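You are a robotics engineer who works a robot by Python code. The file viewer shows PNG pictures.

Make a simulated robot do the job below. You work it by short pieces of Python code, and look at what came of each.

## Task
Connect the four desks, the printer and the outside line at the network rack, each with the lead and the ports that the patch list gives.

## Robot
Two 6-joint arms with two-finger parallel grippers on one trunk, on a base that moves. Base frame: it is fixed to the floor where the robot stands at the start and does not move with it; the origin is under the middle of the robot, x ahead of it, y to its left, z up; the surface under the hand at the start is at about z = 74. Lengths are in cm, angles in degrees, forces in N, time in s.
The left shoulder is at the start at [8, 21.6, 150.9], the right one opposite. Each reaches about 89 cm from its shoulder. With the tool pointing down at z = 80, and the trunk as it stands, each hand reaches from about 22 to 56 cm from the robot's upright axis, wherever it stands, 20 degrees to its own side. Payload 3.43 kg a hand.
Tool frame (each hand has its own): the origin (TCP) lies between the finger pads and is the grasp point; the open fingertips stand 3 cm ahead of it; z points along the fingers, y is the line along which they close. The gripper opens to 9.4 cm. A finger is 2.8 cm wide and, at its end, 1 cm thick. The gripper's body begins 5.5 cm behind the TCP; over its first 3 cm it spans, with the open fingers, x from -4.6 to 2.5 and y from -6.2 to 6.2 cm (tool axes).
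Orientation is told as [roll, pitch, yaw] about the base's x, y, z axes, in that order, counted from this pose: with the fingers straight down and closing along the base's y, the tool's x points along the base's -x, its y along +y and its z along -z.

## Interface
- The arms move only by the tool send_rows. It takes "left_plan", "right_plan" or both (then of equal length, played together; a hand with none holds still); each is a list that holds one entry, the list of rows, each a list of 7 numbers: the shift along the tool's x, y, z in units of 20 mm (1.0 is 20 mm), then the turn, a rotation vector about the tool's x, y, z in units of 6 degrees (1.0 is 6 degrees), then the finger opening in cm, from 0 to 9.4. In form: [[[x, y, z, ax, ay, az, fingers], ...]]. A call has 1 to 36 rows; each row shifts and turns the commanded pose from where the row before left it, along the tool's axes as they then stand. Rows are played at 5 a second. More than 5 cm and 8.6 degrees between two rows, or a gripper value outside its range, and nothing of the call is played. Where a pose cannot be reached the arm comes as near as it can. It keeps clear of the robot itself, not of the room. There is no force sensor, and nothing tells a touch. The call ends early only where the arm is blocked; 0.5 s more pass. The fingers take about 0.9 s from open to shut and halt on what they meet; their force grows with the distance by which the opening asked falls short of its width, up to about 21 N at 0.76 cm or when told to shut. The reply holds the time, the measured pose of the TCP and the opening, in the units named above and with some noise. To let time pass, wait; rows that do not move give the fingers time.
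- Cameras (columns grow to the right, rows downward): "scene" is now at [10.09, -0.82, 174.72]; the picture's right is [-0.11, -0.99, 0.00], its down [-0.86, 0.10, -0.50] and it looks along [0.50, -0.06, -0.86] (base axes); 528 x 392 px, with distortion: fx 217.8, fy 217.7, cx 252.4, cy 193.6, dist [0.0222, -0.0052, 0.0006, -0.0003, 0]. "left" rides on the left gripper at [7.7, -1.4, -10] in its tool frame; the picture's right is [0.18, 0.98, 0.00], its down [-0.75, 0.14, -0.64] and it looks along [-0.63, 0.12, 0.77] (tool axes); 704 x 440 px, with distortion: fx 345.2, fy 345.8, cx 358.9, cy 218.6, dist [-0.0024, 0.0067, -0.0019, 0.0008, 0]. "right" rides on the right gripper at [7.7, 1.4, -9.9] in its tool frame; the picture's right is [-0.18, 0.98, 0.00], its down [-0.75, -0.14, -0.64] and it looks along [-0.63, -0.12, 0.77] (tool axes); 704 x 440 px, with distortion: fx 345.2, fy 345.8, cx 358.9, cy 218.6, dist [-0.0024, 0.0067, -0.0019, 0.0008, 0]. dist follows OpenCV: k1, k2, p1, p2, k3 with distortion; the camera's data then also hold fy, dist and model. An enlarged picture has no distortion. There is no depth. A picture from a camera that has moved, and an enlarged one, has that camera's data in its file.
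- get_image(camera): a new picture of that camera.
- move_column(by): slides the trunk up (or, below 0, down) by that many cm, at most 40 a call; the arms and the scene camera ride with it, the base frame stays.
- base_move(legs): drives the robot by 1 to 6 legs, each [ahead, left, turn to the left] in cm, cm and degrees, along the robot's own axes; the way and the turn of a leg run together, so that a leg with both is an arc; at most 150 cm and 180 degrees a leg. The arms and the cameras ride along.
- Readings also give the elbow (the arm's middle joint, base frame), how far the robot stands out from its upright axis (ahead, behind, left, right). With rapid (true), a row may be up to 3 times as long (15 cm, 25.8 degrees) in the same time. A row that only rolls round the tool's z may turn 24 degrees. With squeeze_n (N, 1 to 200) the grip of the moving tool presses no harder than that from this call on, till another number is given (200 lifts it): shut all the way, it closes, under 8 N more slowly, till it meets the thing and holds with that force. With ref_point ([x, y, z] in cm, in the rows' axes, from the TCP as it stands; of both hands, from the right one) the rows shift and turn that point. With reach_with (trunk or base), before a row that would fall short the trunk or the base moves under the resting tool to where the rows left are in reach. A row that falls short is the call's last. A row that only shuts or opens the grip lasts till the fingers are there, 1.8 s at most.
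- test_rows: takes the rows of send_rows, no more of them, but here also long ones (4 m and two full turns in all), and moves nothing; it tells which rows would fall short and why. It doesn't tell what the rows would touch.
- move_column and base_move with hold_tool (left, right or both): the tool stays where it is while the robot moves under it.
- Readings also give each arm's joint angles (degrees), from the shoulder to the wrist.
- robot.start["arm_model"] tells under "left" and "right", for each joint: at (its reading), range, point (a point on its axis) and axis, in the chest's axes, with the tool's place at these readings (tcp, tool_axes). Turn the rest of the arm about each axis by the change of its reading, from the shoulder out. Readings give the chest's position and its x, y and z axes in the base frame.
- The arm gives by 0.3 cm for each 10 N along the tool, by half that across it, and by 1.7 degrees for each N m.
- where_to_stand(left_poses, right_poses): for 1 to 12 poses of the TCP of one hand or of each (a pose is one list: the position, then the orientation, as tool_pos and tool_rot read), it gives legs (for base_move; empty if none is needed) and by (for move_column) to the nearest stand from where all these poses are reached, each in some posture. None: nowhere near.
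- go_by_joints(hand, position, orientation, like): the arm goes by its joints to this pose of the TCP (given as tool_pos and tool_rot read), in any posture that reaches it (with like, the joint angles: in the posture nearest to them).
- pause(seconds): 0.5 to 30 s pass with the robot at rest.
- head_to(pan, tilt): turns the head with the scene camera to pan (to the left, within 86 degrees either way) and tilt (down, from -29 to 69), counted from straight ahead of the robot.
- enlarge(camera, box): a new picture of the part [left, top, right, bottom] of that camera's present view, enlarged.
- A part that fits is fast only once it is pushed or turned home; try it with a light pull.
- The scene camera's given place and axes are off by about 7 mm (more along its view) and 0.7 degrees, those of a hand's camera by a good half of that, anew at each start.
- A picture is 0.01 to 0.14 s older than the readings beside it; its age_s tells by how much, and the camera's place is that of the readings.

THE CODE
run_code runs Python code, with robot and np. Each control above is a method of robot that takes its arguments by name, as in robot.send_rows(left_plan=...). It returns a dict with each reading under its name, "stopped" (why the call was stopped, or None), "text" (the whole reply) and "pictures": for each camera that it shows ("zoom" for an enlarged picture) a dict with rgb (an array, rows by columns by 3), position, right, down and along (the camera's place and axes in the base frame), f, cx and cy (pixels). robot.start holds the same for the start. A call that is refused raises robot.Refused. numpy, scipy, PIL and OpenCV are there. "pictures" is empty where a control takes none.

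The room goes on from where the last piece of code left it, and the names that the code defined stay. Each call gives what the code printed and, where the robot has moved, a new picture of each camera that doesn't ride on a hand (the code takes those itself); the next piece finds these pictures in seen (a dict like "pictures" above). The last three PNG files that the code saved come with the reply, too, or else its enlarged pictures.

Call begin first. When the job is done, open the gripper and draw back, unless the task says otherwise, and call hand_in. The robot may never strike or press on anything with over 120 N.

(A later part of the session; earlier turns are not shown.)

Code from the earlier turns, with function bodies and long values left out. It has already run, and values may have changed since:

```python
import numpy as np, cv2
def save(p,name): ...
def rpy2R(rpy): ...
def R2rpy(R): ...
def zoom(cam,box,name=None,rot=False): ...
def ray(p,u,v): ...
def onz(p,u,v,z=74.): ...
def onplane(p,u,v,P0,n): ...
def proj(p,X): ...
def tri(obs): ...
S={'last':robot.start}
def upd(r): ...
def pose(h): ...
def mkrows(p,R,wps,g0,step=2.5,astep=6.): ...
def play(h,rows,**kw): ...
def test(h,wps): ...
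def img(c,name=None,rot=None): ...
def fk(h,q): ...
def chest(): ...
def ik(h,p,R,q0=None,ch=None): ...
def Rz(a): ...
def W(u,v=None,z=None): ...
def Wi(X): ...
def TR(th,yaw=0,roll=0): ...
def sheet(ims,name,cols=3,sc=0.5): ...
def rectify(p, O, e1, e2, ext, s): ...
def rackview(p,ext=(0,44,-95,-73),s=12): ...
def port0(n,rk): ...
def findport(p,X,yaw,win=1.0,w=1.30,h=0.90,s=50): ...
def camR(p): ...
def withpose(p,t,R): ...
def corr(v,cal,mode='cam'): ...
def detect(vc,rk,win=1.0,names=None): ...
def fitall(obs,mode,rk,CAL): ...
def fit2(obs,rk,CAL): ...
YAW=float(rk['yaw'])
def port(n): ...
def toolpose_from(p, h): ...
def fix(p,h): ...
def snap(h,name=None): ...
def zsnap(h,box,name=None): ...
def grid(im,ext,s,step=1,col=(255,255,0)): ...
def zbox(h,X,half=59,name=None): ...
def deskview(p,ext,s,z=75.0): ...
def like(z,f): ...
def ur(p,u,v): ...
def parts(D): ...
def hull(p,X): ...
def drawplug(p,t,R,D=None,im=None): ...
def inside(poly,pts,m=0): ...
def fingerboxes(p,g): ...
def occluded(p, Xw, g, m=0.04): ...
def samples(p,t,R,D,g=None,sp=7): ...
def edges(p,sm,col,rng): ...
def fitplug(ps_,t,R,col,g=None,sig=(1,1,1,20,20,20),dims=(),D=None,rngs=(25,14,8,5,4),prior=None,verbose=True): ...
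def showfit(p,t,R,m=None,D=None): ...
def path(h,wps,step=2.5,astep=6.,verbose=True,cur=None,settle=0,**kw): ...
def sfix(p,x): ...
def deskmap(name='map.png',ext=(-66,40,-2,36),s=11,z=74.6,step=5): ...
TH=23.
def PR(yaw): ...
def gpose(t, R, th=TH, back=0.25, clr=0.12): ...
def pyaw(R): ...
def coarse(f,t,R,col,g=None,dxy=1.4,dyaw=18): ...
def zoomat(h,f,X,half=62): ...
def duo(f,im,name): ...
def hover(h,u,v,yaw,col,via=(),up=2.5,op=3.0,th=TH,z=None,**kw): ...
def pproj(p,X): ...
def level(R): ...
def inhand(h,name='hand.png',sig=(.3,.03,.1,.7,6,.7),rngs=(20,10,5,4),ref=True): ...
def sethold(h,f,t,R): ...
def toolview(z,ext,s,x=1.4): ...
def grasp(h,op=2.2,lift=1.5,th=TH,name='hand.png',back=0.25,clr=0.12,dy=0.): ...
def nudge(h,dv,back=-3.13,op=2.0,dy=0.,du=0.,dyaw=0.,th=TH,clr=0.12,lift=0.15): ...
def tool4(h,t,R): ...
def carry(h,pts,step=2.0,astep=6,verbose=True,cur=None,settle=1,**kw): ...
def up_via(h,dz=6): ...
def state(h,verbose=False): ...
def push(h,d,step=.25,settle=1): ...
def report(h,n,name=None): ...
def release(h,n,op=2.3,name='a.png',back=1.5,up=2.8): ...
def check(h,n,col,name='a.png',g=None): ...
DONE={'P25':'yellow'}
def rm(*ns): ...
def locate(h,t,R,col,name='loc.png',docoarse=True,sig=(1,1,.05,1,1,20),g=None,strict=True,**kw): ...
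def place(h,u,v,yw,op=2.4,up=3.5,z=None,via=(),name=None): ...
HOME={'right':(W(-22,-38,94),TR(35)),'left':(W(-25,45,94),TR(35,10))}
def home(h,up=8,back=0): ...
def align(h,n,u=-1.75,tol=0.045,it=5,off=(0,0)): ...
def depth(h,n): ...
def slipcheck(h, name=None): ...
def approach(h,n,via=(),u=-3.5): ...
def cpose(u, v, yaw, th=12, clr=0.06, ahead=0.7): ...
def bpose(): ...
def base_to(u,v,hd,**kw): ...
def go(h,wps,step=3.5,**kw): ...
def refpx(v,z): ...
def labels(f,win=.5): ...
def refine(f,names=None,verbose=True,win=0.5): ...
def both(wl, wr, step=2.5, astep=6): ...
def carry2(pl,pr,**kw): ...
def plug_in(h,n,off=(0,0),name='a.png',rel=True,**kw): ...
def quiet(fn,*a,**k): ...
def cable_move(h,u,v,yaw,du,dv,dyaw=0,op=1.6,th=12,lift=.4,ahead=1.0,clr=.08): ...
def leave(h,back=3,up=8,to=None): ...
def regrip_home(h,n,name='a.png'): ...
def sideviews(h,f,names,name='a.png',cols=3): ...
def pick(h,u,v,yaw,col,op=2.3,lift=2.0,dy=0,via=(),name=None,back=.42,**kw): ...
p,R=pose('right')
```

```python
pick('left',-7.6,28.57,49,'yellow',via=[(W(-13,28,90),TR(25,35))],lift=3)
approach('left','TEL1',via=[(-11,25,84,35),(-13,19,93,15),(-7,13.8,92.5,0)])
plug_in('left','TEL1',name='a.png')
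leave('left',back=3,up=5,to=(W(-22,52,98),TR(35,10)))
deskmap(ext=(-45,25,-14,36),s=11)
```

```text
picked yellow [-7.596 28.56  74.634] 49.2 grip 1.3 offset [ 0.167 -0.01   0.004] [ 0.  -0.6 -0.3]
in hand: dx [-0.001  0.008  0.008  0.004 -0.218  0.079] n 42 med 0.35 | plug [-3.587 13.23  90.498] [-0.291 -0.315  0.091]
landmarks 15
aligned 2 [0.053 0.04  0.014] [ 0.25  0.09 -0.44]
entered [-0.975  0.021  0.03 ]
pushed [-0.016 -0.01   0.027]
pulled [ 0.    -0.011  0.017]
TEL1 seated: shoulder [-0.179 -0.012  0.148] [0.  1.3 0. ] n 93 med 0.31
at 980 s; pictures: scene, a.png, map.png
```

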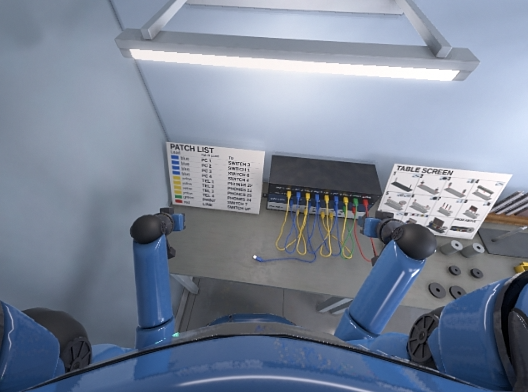

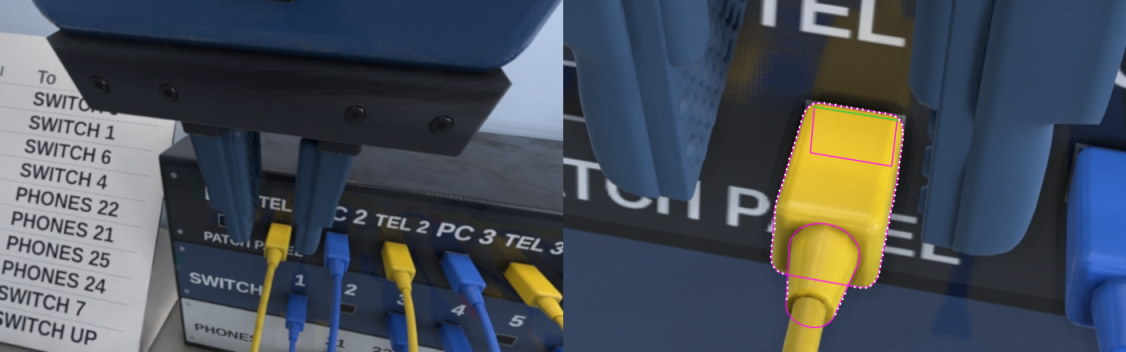

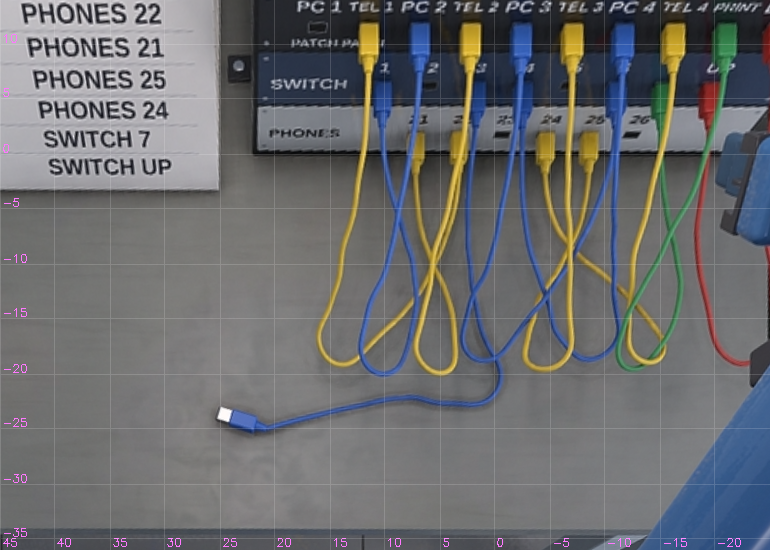

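```python
pick('right',-24.0,24.0,68,'blue',via=[(W(-20,10,102),TR(36,15)),(W(-24,21,92),TR(28,50))],lift=3)
approach('right','PC1',via=[(-22,23,83,55),(-16,21,92,25),(-8,17.8,92.5,0)])
plug_in('right','PC1',name='a.png')
p,R=pose('right');go('right',[(p+Rz(YAW)@[-3,0,5],R),(W(-18,-10,104),TR(38))])
print(DONE,len(DONE))
go('left',[(W(-22,44,100),TR(36,10))])
base_to(-64,3,0)
print(Wi(pose('left')[0]),Wi(pose('right')[0]))
go('left',[HOME['left']]);go('right',[HOME['right']])
p=zoom('scene',[190,150,340,262],'b.png')
```

```text
picked blue [-23.983  23.913  74.65 ] 73.0 grip 1.3 offset [ 0.295 -0.013  0.097] [-0.1 -0.7  0.2]
in hand: dx [-0.001  0.001  0.    -0.017  0.163  0.107] n 39 med 0.18 | plug [-3.353 17.073 90.458] [-0.033  0.312  0.157]
landmarks 20
aligned 1 [-0.024 -0.029  0.024] [ 0.05 -0.22  0.1 ]
entered [-0.901 -0.043 -0.042]
pushed [ 0.017 -0.024 -0.029]
pulled [ 0.027 -0.026 -0.037]
PC1 seated: shoulder [-0.117 -0.013  0.081] [ 0.7  0.3 -0. ] n 96 med 0.29
{'P25': 'yellow', 'P24': 'yellow', 'P22': 'yellow', 'P21': 'yellow', 'S3': 'blue', 'S4': 'blue', 'S6': 'blue', 'PC3': 'blue', 'PC4': 'blue', 'TEL3': 'yellow', 'S7': 'green', 'TEL4': 'yellow', 'UP': 'red', 'PRINT': 'green', 'LINE': 'red', 'TEL2': 'yellow', 'S1': 'blue', 'PC2': 'blue', 'TEL1': 'yellow', 'PC1': 'blue'} 20
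base (array([-64.556,   2.912]), 0.007403360909338019) None []
[-20.507  20.567  99.98 ] [-23.884 -33.602 104.1  ]
at 1011 s; pictures: scene, a.png, b.png
```

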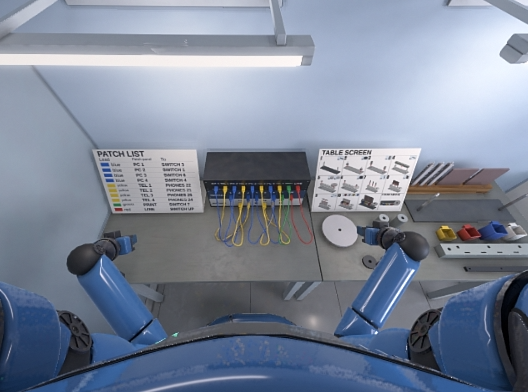

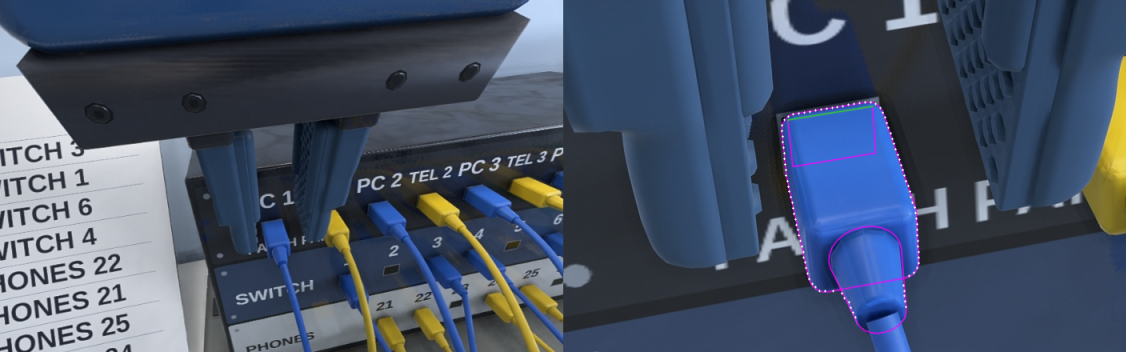

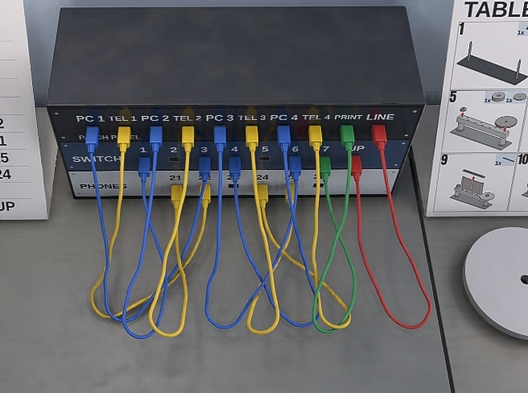

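```python
go('left',[(W(-12,32,98),TR(30,-30),9.4),(W(-9,26,96),TR(38,-62),9.4)],settle=3)
f=refine(snap('left'),verbose=False);print(f['nf'])
sideviews('left',f,['PC1','TEL1','PC2','TEL2','PC3','S1','S3','S4','P21','P22'],name='a.png',cols=4)
go('left',[(W(-14,34,98),TR(30,-30)),HOME['left']])
go('right',[(W(-14,-32,98),TR(30,30),9.4),(W(-9,-26,96),TR(38,62),9.4)],settle=3)
f=refine(snap('right'),verbose=False);print(f['nf'])
sideviews('right',f,['LINE','PRINT','TEL4','PC4','TEL3','UP','S7','S6','P25','P24'],name='b.png',cols=4)
go('right',[(W(-14,-32,98),TR(30,30)),HOME['right']])
```

```text
8
PC1 [-0.045  0.002  0.042] [-0.9 -1.   0. ] 86 0.33
TEL1 [-0.027  0.001  0.059] [-0.7  0.1  0.1] 78 0.18
PC2 [-0.022  0.     0.059] [-0.2  0.   0. ] 66 0.27
TEL2 [0.006 0.    0.048] [-0.1 -0.8  0. ] 56 0.25
PC3 [-0.039 -0.     0.034] [ 0.1 -1.7  0. ] 52 0.18
S1 [ 0.002 -0.     0.055] [-0.2  0.6 -0.2] 62 0.31
S3 [ 0.009 -0.     0.047] [-0.1  0.4 -0. ] 49 0.19
S4 [-0.031 -0.001  0.041] [ 0.1 -0.5 -0.1] 45 0.22
P21 [-0.039 -0.001  0.043] [ 0.  -0.6 -0.1] 69 0.21
P22 [ 0.019 -0.     0.056] [-0.1  0.  -0. ] 52 0.12
10
LINE [-0.03  -0.001  0.06 ] [0.6 0.5 0. ] 88 0.29
PRINT [-0.029  0.001  0.047] [ 0.2 -0.8  0.1] 80 0.36
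TEL4 [-0.045  0.     0.067] [-0.  -0.2  0. ] 67 0.17
PC4 [-0.051  0.001  0.027] [ 0.  -2.3  0. ] 59 0.19
TEL3 [-0.06   0.     0.075] [0.  0.1 0. ] 52 0.16
UP [-0.075  0.001  0.051] [0.1 0.  0.3] 85 0.19
S7 [-0.167  0.001  0.082] [ 0.1  0.7 -0.2] 75 0.12
S6 [-0.024  0.001  0.057] [-0.1 -0.   0.1] 57 0.21
P25 [-0.024  0.001  0.051] [-0.1 -0.1  0. ] 67 0.2
P24 [-0.081  0.001  0.071] [-0.1 -0.2  0.1] 65 0.27
at 1023 s; pictures: scene, a.png, b.png
```

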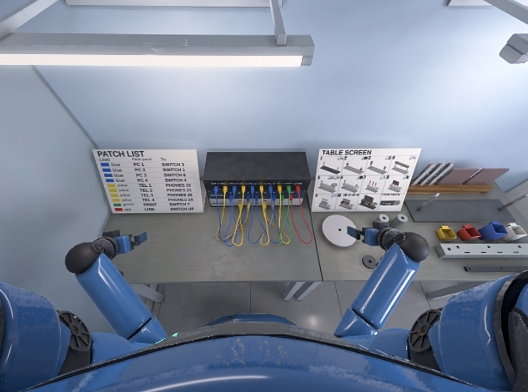

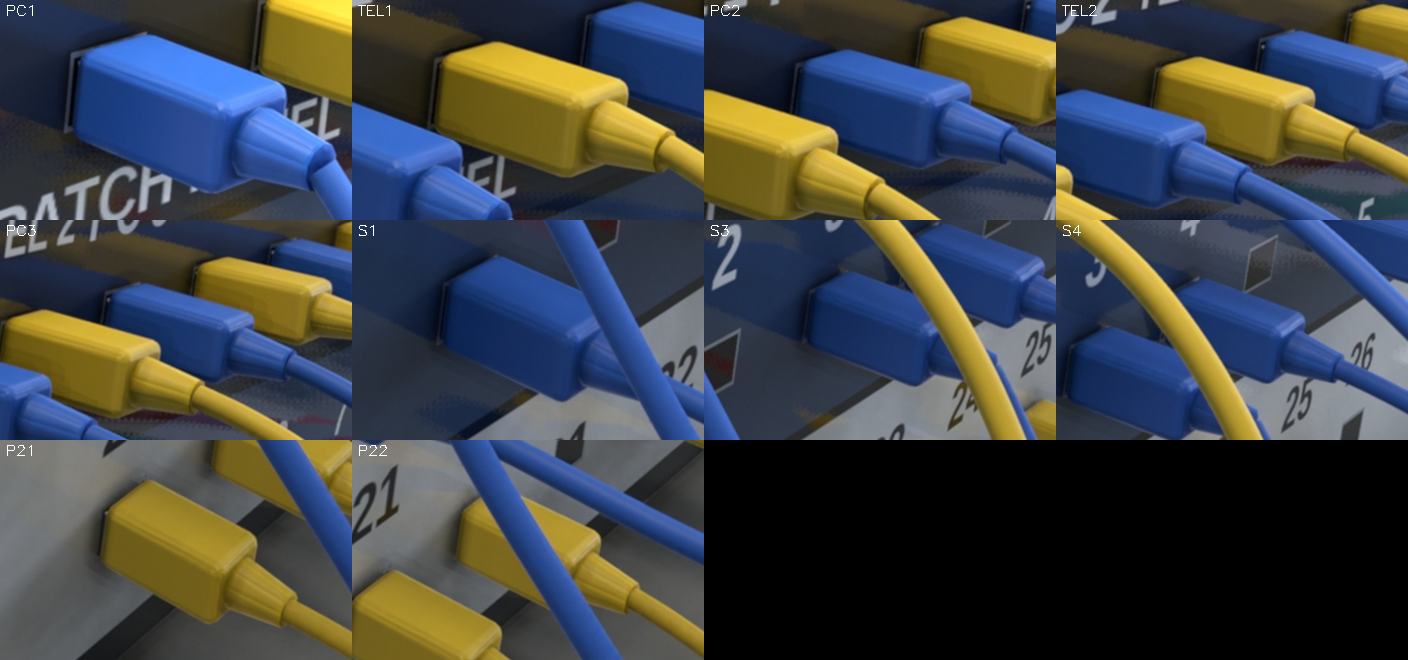

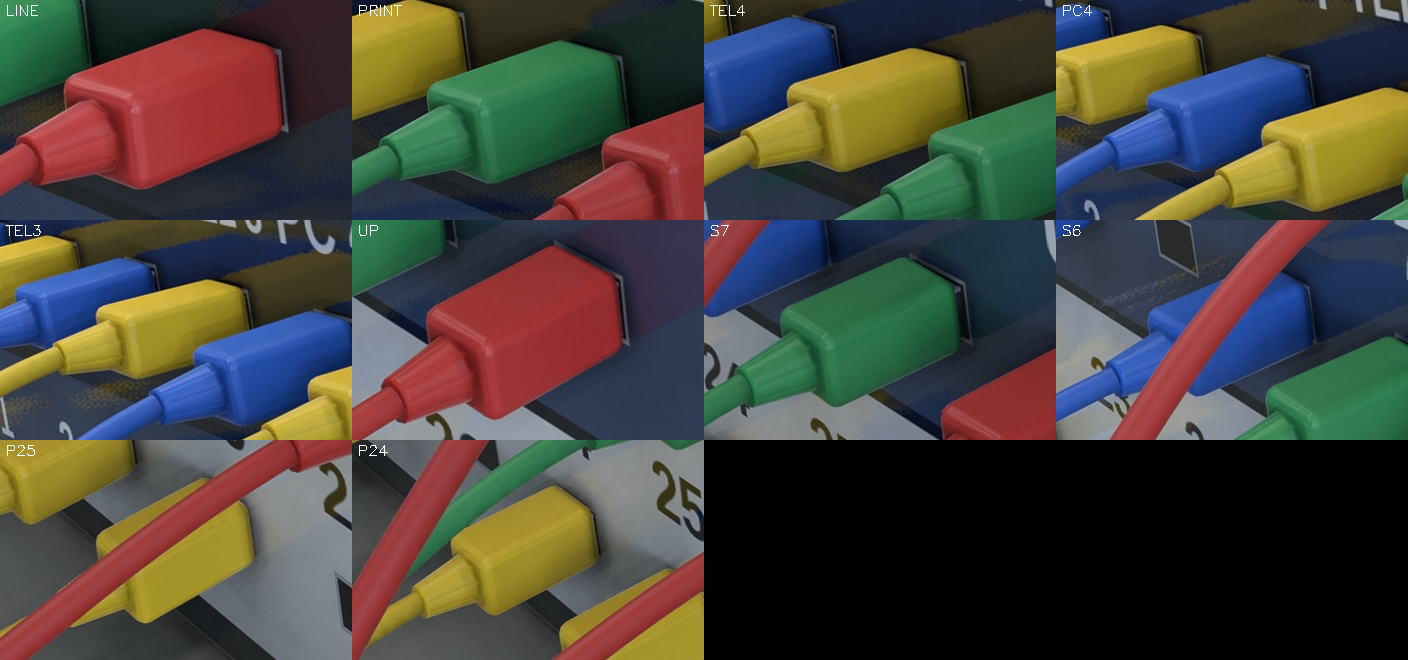

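```python
def press(h,n,th=TH,back=.6,clr=-0.15,op=2.2,amt=(.5,.25,.2),name=None):
    f=refine(snap(h),verbose=False);p,Rt=gpose(W(port(n)),PR(0),th=th,back=back,clr=clr)
    path(h,[(p+[0,0,1.5],Rt,op)],cur=(f['tp'],f['tR']),step=1,verbose=False,settle=2)
    f=refine(snap(h),verbose=False)
    path(h,[(p,Rt,op)],cur=(f['tp'],f['tR']),step=.5,verbose=False,settle=1)
    f=refine(snap(h),verbose=False);e=Rz(-YAW)@(f['tp']-p)
    if np.abs(e).max()>.3: print(e);raise RuntimeError('not in place')
    r=play(h,[[0,0,0,0,0,0,0.]]);r=play(h,[[0,0,0,0,0,0,0.]]);g=r[h+'_grip_width']
    if not 1.15<g<1.45: raise RuntimeError('grip %s'%g)
    tip=lambda f:f['tp']+f['tR']@[0,0,2.7]
    f0=refine(snap(h),verbose=False);out=[]
    for d in list(amt)+[-sum(amt),-.3,.3]:
        push(h,d);f=refine(snap(h),verbose=False);out.append((Rz(-YAW)@(tip(f)-tip(f0)))[0])
    print(n,'grip',g,'landmarks',f['nf'],'moved',np.array(out))
    play(h,[[0,0,0,0,0,0,op]]);play(h,[[0,0,0,0,0,0,op]])
def above(n,dz=3.5,du=-1.0,th=TH,op=2.2):
    p,Rt=gpose(W(port(n)),PR(0),th=th,back=.6,clr=-.15);return (p+Rz(YAW)@[du,0,dz],Rt,op)
go('left',[(W(-12,26,100),TR(30),2.2),above('PC1')],settle=2)
press('left','PC1')
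go('left',[above('PC1')],step=1.2,settle=1);check('left','PC1','blue','a.png',g=2.2)
```

```text
PC1 grip 1.3 landmarks 11 moved [0.024 0.034 0.041 0.035 0.023 0.021]
PC1 seated: shoulder [-0.163  0.012  0.134] [-0.1  1.5  0.1] n 95 med 0.32
at 1036 s; pictures: scene, a.png
```

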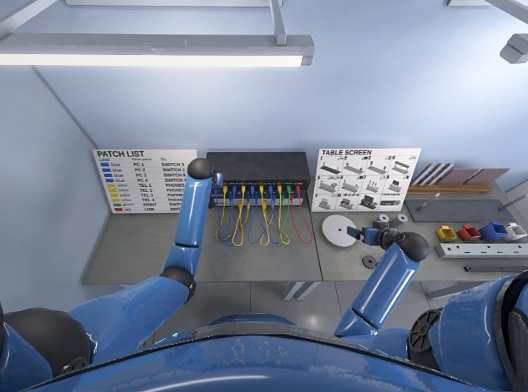

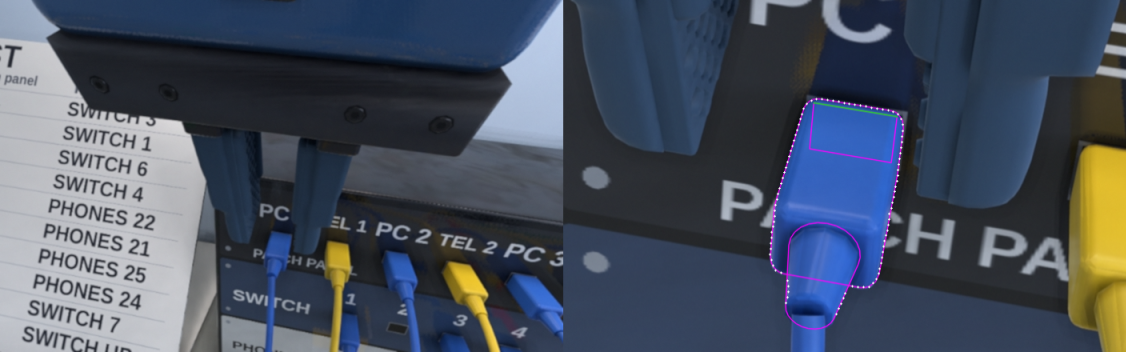

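```python
p,R=pose('left');go('left',[(p+Rz(YAW)@[-3,3,4],R),HOME['left']])
p7,R7=gpose(W(port('S7')),PR(0),th=45,back=.45,clr=-.6);D_=Rz(YAW)
w=[(W(-14,-24,102),TR(42),0.),(p7+D_@[-3,.1,10],R7,0.)]
go('right',w,settle=2)
f=refine(snap('right','a.png'),verbose=False)
print(test('right',[(p7+D_@[-3,.1,3.3],R7),(p7,R7)]))
path('right',[(p7+D_@[-3,.1,3.3],R7)],cur=(f['tp'],f['tR']),step=1,settle=1)
play('right',[[0,0,0,0,0,0,2.1]]);play('right',[[0,0,0,0,0,0,2.1]])
f=refine(snap('right','b.png'),verbose=False);print(f['nf'])
```

```text
every row is in reach
right at [ -6.367 -11.402  88.99 ] err [ 0.194 -0.102 -0.227] ang 0.3 g 0.01 t 1042.9
11
at 1044 s; pictures: scene, a.png, b.png
```

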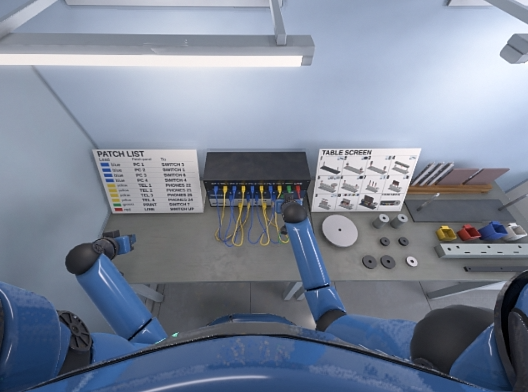

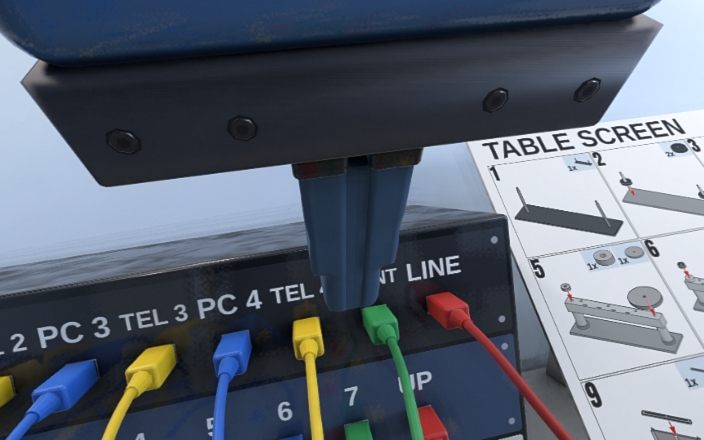

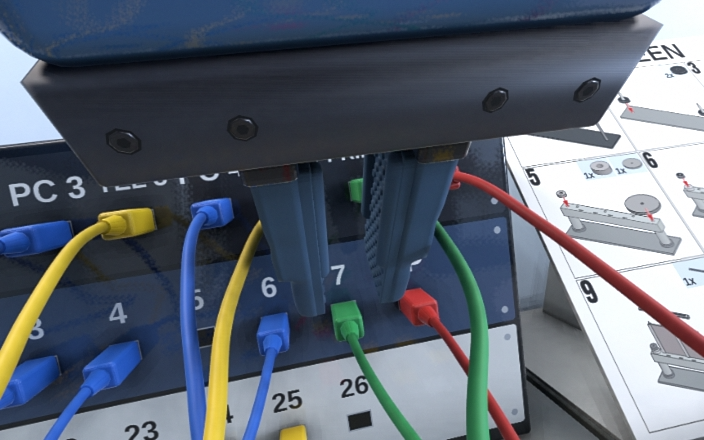

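```python
h='right'
path(h,[(p7+D_@[-1.0,0,1.0],R7)],cur=(f['tp'],f['tR']),step=.7,settle=1)
f=refine(snap(h),verbose=False)
path(h,[(p7,R7)],cur=(f['tp'],f['tR']),step=.5,settle=1)
f=refine(snap(h,'a.png'),verbose=False);e=Rz(-YAW)@(f['tp']-p7);print(e,f['nf'])
assert np.abs(e).max()<.3
r=play(h,[[0,0,0,0,0,0,0.]]);r=play(h,[[0,0,0,0,0,0,0.]]);print('grip',r[h+'_grip_width']);assert 1.15<r[h+'_grip_width']<1.45
tip=lambda f:f['tp']+f['tR']@[0,0,2.4]
f0=refine(snap(h),verbose=False);out=[]
for d in [.3,.25,.25,.2,-1.0,-.3,.3]:
    push(h,d);f=refine(snap(h),verbose=False);out.append((Rz(-YAW)@(tip(f)-tip(f0)))[0])
print(np.array(out),f['nf'])
play(h,[[0,0,0,0,0,0,2.0]]);play(h,[[0,0,0,0,0,0,2.0]])
p,R=pose(h);path(h,[(p+D_@[-3,0,3.3],R)],step=.8,settle=1)
check(h,'S7','green','b.png',g=2.0)
play(h,[[0,0,0,0,0,0,0.3]])
p,R=pose(h);go(h,[(p+D_@[-2,0,8],R)],step=1.5)
```

```text
right at [ -4.649 -11.53   86.96 ] err [-0.087 -0.13   0.043] ang 0.61 g 2.07 t 1045.7
right at [ -3.571 -11.391  85.9  ] err [-0.01   0.009 -0.017] ang 0.26 g 2.07 t 1047.1
[-0.026  0.033 -0.044] 7
grip 1.27
[-0.005  0.104  0.11   0.118  0.116  0.106  0.104] 6
right at [ -6.406 -11.396  89.05 ] err [ 0.052 -0.091 -0.05 ] ang 0.22 g 1.98 t 1056.3
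S7 seated: shoulder [-0.067  0.027  0.058] [ 0.4 -0.1 -0.1] n 75 med 0.19
at 1059 s; pictures: scene, a.png, b.png
```

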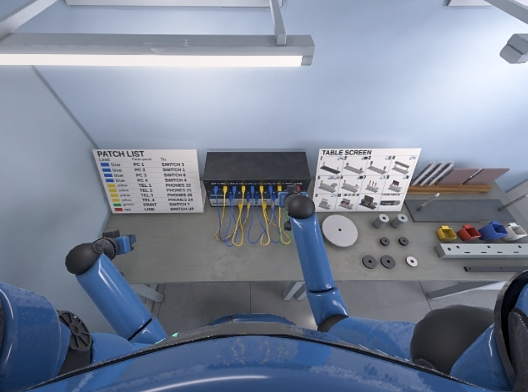

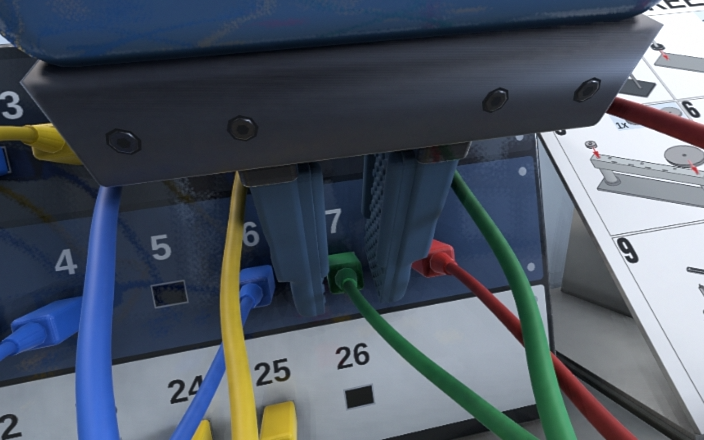

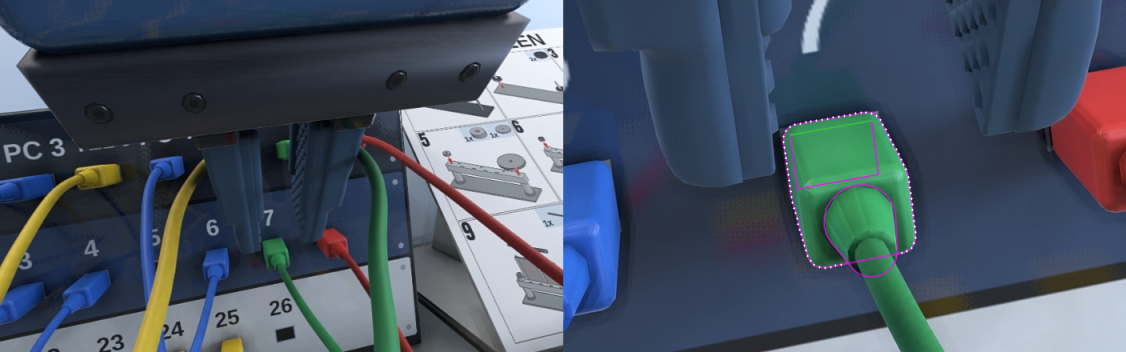

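```python
p,R=pose('right');go('right',[(p+[0,0,2],TR(35),2.2),above('LINE',dz=4)],settle=1)
for n in ['LINE','PRINT','TEL4','PC4','TEL3','PC3','PC2','TEL1']:
    go('right',[above(n,dz=3.2,du=-.5)],step=2,settle=1)
    press('right',n,amt=(.55,.3))
    p,R=pose('right');path('right',[(p+[0,0,3.2],R)],step=1.1,verbose=False)
p,R=pose('right');go('right',[(p+D_@[-4,0,4],R),(W(-14,-24,102),TR(40))])
p=zoom('scene',[190,150,340,262],'a.png')
```

```text
LINE grip 1.29 landmarks 10 moved [ 0.002  0.011  0.009 -0.001 -0.028]
PRINT grip 1.32 landmarks 12 moved [0.023 0.04  0.033 0.024 0.018]
TEL4 grip 1.31 landmarks 11 moved [0.03  0.042 0.035 0.022 0.004]
PC4 grip 1.29 landmarks 14 moved [ 0.018  0.042  0.026  0.006 -0.001]
TEL3 grip 1.32 landmarks 15 moved [0.027 0.047 0.046 0.039 0.037]
PC3 grip 1.29 landmarks 15 moved [0.048 0.06  0.049 0.03  0.027]
PC2 grip 1.32 landmarks 16 moved [0.009 0.03  0.031 0.02  0.018]
TEL1 grip 1.32 landmarks 17 moved [0.036 0.049 0.045 0.036 0.035]
at 1149 s; pictures: scene, a.png
```

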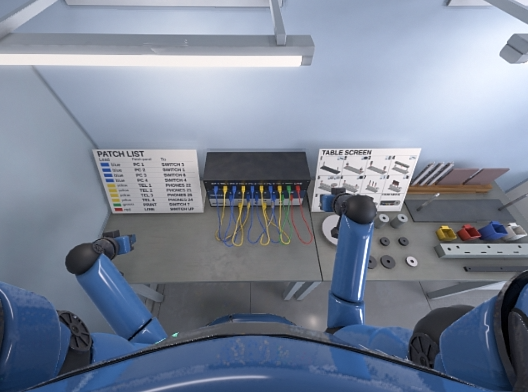

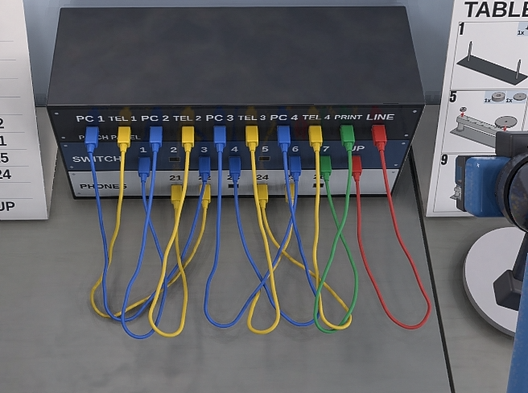

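```python
def deep1(h,n,dv=0,name='a.png',top=None,th=45):
    pn,Rn=gpose(W(port(n)),PR(0),th=th,back=.45,clr=-.6);S['deep']=(pn,Rn)
    zt=90.5-port(n)[2]+3.6
    go(h,[(pn+D_@[-3,dv,zt+2],Rn,0.),(pn+D_@[-3,dv,zt],Rn,0.)],settle=3)
    f=refine(snap(h),verbose=False)
    path(h,[(pn+D_@[-3,dv,zt-6],Rn),(pn+D_@[-3,0,3.3],Rn)],cur=(f['tp'],f['tR']),step=.8,settle=1,verbose=False)
    play(h,[[0,0,0,0,0,0,2.1]]);play(h,[[0,0,0,0,0,0,2.1]])
    f=refine(snap(h,name),verbose=False);print(n,'landmarks',f['nf'],Rz(-YAW)@(f['tp']-pn))
def deep2(h,n,name=None):
    pn,Rn=S['deep'];f=refine(snap(h),verbose=False)
    path(h,[(pn+D_@[-1.0,0,1.0],Rn)],cur=(f['tp'],f['tR']),step=.7,settle=1,verbose=False)
    f=refine(snap(h),verbose=False)
    path(h,[(pn,Rn)],cur=(f['tp'],f['tR']),step=.5,settle=1,verbose=False)
    f=refine(snap(h,name),verbose=False);e=Rz(-YAW)@(f['tp']-pn);print(e,f['nf'])
    assert np.abs(e).max()<.3
    r=play(h,[[0,0,0,0,0,0,0.]]);r=play(h,[[0,0,0,0,0,0,0.]]);print('grip',r[h+'_grip_width']);assert 1.15<r[h+'_grip_width']<1.45
    tip=lambda f:f['tp']+f['tR']@[0,0,2.4]
    f0=refine(snap(h),verbose=False);out=[]
    for d in [.55,.35,-.9,-.2,.3]:
        push(h,d);f=refine(snap(h),verbose=False);out.append((Rz(-YAW)@(tip(f)-tip(f0)))[0])
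    print(n,'moved',np.array(out),f['nf'])
    play(h,[[0,0,0,0,0,0,2.0]]);play(h,[[0,0,0,0,0,0,2.0]])
    p,R=pose(h);path(h,[(p+D_@[-3,0,3.3],R)],step=.8,settle=1,verbose=False)
    play(h,[[0,0,0,0,0,0,0.8]])
    p,R=pose(h);go(h,[(p+D_@[-2,0,90.5-port(n)[2]+2],R)],step=1.2)
deep1('right','UP',dv=-.2);deep2('right','UP')
deep1('right','S4',name='b.png')
```

```text
UP landmarks 8 [-2.967  0.087  3.293]
[-0.065 -0.074  0.065] 8
grip 1.31
UP moved [0.037 0.058 0.061 0.052 0.051] 10
S4 landmarks 17 [-2.98  -0.05   3.327]
at 1174 s; pictures: scene, a.png, b.png
```

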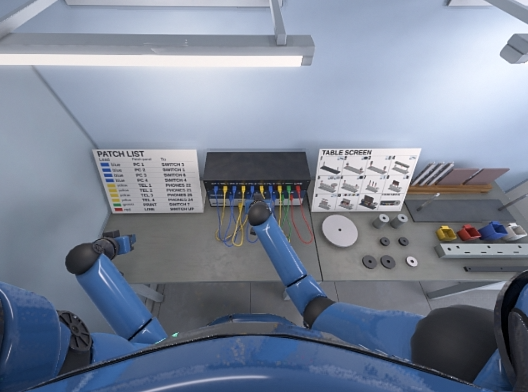

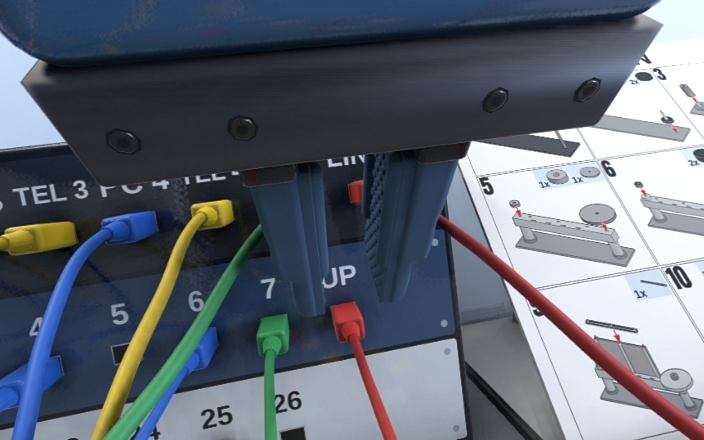

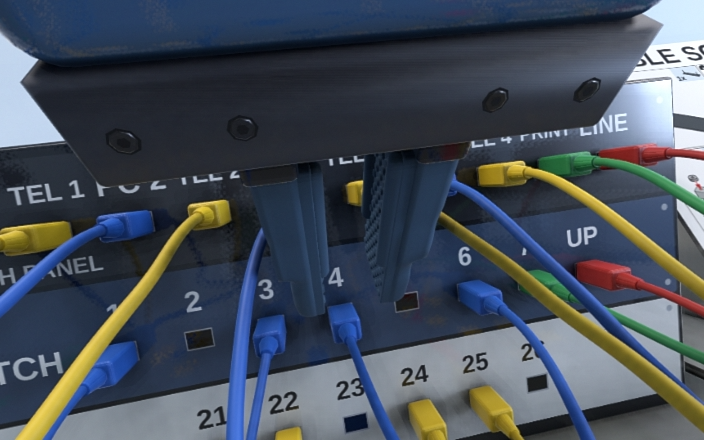

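```python
deep2('right','S4')
deep1('right','P21',name='a.png')
```

```text
[ 0.027  0.082 -0.033] 12
grip 1.32
S4 moved [0.038 0.052 0.048 0.042 0.042] 11
P21 landmarks 9 [-2.941  0.015  3.26 ]
at 1194 s; pictures: scene, a.png
```

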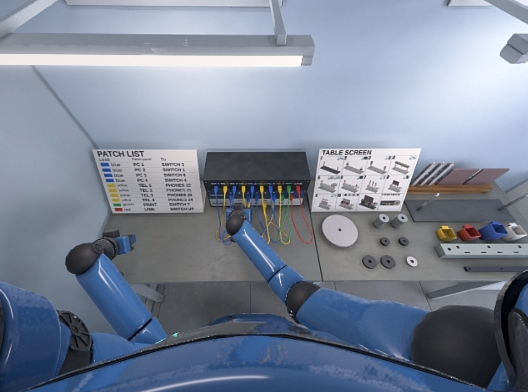

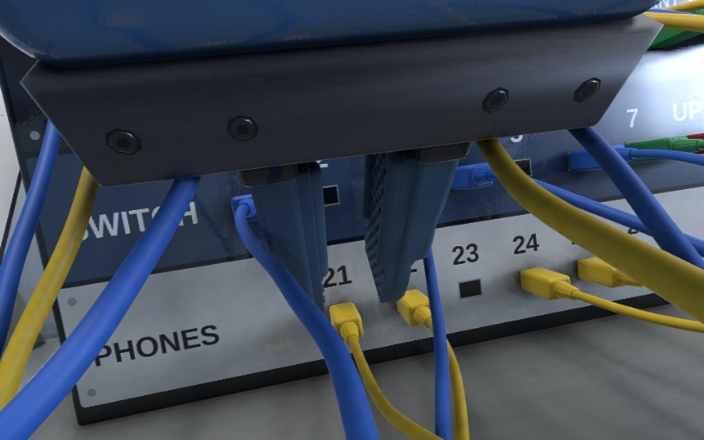

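```python
deep2('right','P21',name='a.png')
p=zoom('scene',[190,150,340,262],'b.png')
deep1('right','P24',dv=-.2,name='c.png')
```

```text
[-0.109 -0.016  0.021] 3
grip 1.33
P21 moved [0.108 0.054 0.103 0.024 0.057] 1
P24 landmarks 8 [-2.841  0.014  3.258]
at 1215 s; pictures: scene, a.png, b.png, c.png
```

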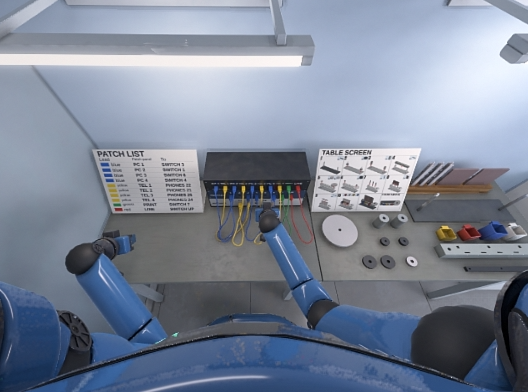

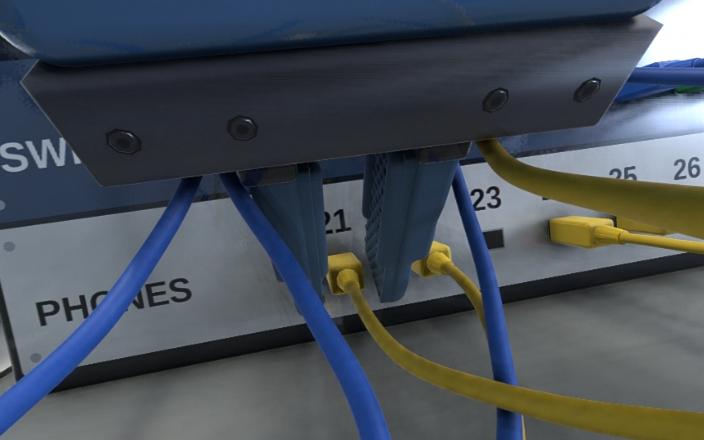

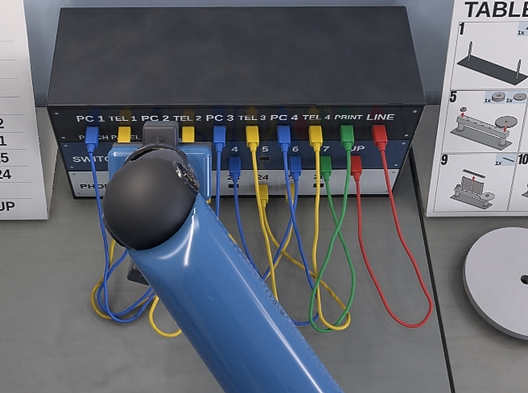

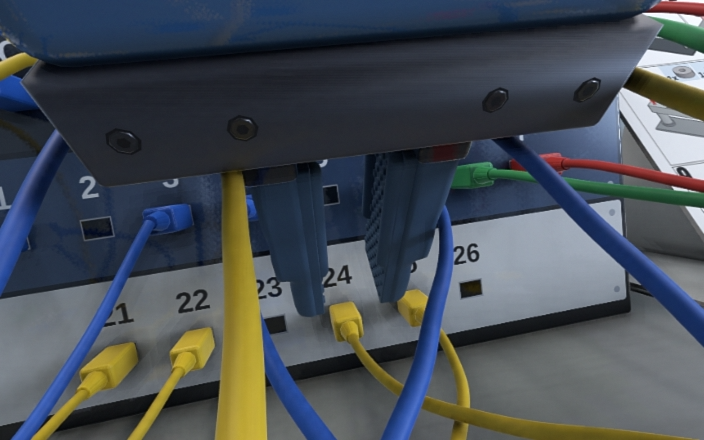

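```python
deep2('right','P24')
p,R=pose('right');go('right',[(p+D_@[-3,0,4],R),(W(-16,-28,102),TR(38,10),9.4),(W(-14,-32,98),TR(30,30),9.4),(W(-9,-26,96),TR(38,62),9.4)],settle=3)
f=refine(snap('right'),verbose=False);print(f['nf'])
sideviews('right',f,['LINE','PRINT','TEL4','PC4','TEL3','UP','S7','S6','P25','P24'],name='b.png',cols=4)
go('right',[(W(-14,-32,98),TR(30,30)),HOME['right']])
go('left',[(W(-12,32,98),TR(30,-30),9.4),(W(-9,26,96),TR(38,-62),9.4)],settle=3)
f=refine(snap('left'),verbose=False);print(f['nf'])
sideviews('left',f,['PC1','TEL1','PC2','TEL2','PC3','S1','S3','S4','P21','P22'],name='a.png',cols=4)
go('left',[(W(-14,34,98),TR(30,-30)),HOME['left']])
p=zoom('scene',[200,160,330,257],'c.png')
```

```text
[-0.035  0.027  0.023] 5
grip 1.29
P24 moved [0.048 0.061 0.059 0.057 0.053] 6
9
LINE [-0.051 -0.001  0.035] [ 1.1 -0.5  1.7] 88 0.2
PRINT [-0.073  0.     0.064] [ 0.3  0.3 -0.2] 80 0.27
TEL4 [-0.051  0.     0.043] [ 0.5 -0.9  0. ] 64 0.23
PC4 [-0.042  0.     0.016] [ 0.2 -2.   0. ] 59 0.26
TEL3 [-0.037  0.     0.038] [ 0.1 -1.6  0. ] 52 0.23
UP [-0.025  0.001  0.057] [ 0.2 -0.2  0.3] 85 0.2
S7 [-0.026  0.001  0.06 ] [0.1 0.1 0.5] 75 0.18
S6 [-0.012  0.001  0.065] [ 0.  -0.2  0. ] 57 0.19
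P25 [-0.013  0.001  0.061] [-0.1  0.   0. ] 67 0.26
P24 [-0.017  0.001  0.075] [-0.1 -0.3  0.1] 55 0.26
9
PC1 [0.015 0.002 0.033] [-2.1 -0.8  0. ] 88 0.37
TEL1 [-0.009  0.001  0.065] [-0.2 -0.1  0. ] 79 0.3
PC2 [0.018 0.001 0.036] [-0.6 -0.6  0. ] 64 0.22
TEL2 [-0.02  -0.     0.031] [-0.1 -2.2  0. ] 55 0.13
PC3 [0.013 0.    0.046] [-0.2 -1.  -0. ] 52 0.27
S1 [ 0.005 -0.     0.055] [-0.3  0.5 -0.1] 62 0.37
S3 [ 0.012 -0.     0.045] [-0.1  0.3 -0. ] 52 0.21
S4 [ 0.018 -0.     0.041] [ 0.   0.1 -0. ] 32 0.18
P21 [ 0.011 -0.001  0.024] [ 0.1 -1.3 -0.2] 69 0.23
P22 [ 0.021 -0.     0.052] [-0.1  0.1 -0. ] 52 0.11
at 1243 s; pictures: scene, b.png, a.png, c.png
```

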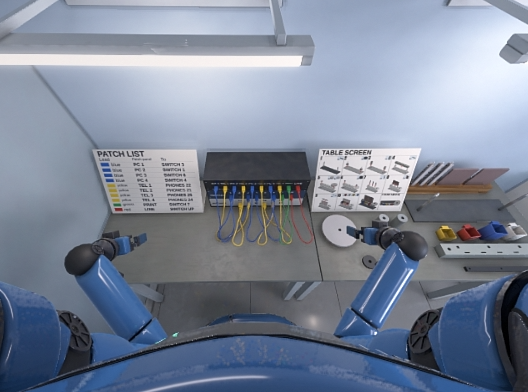

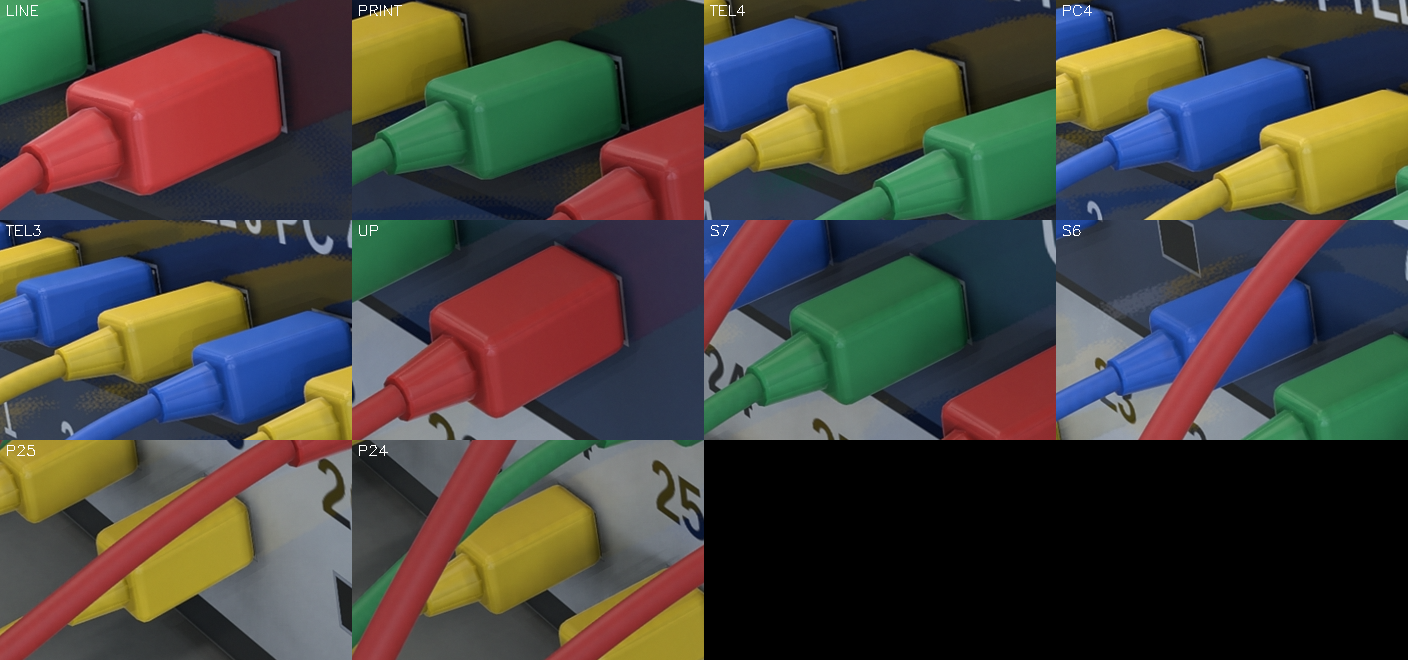

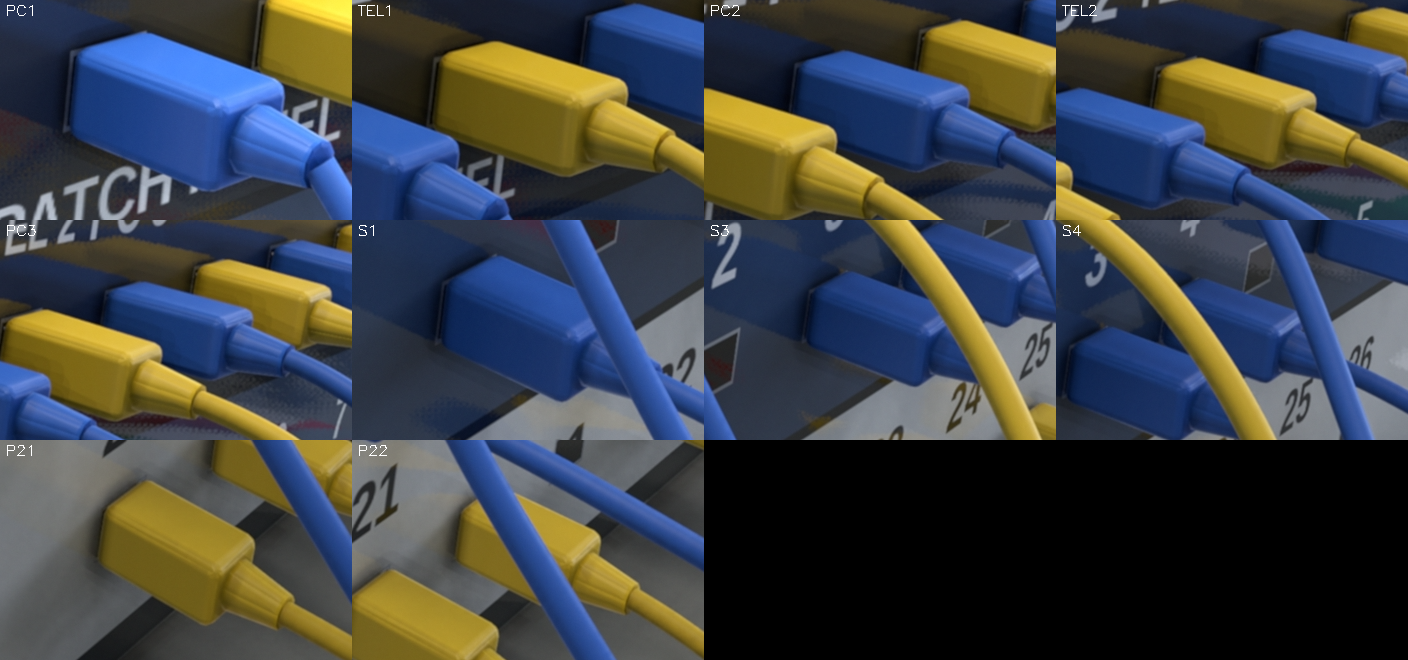

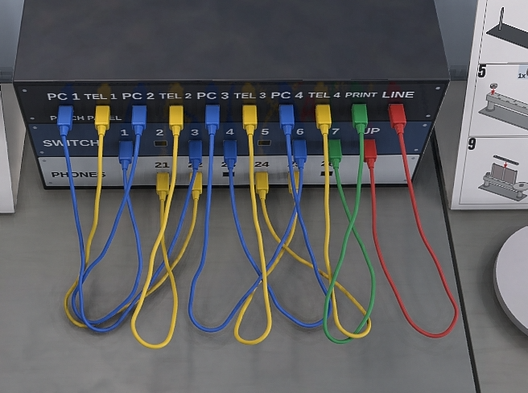

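Request:
hand_in()

```text
Handed in.
```

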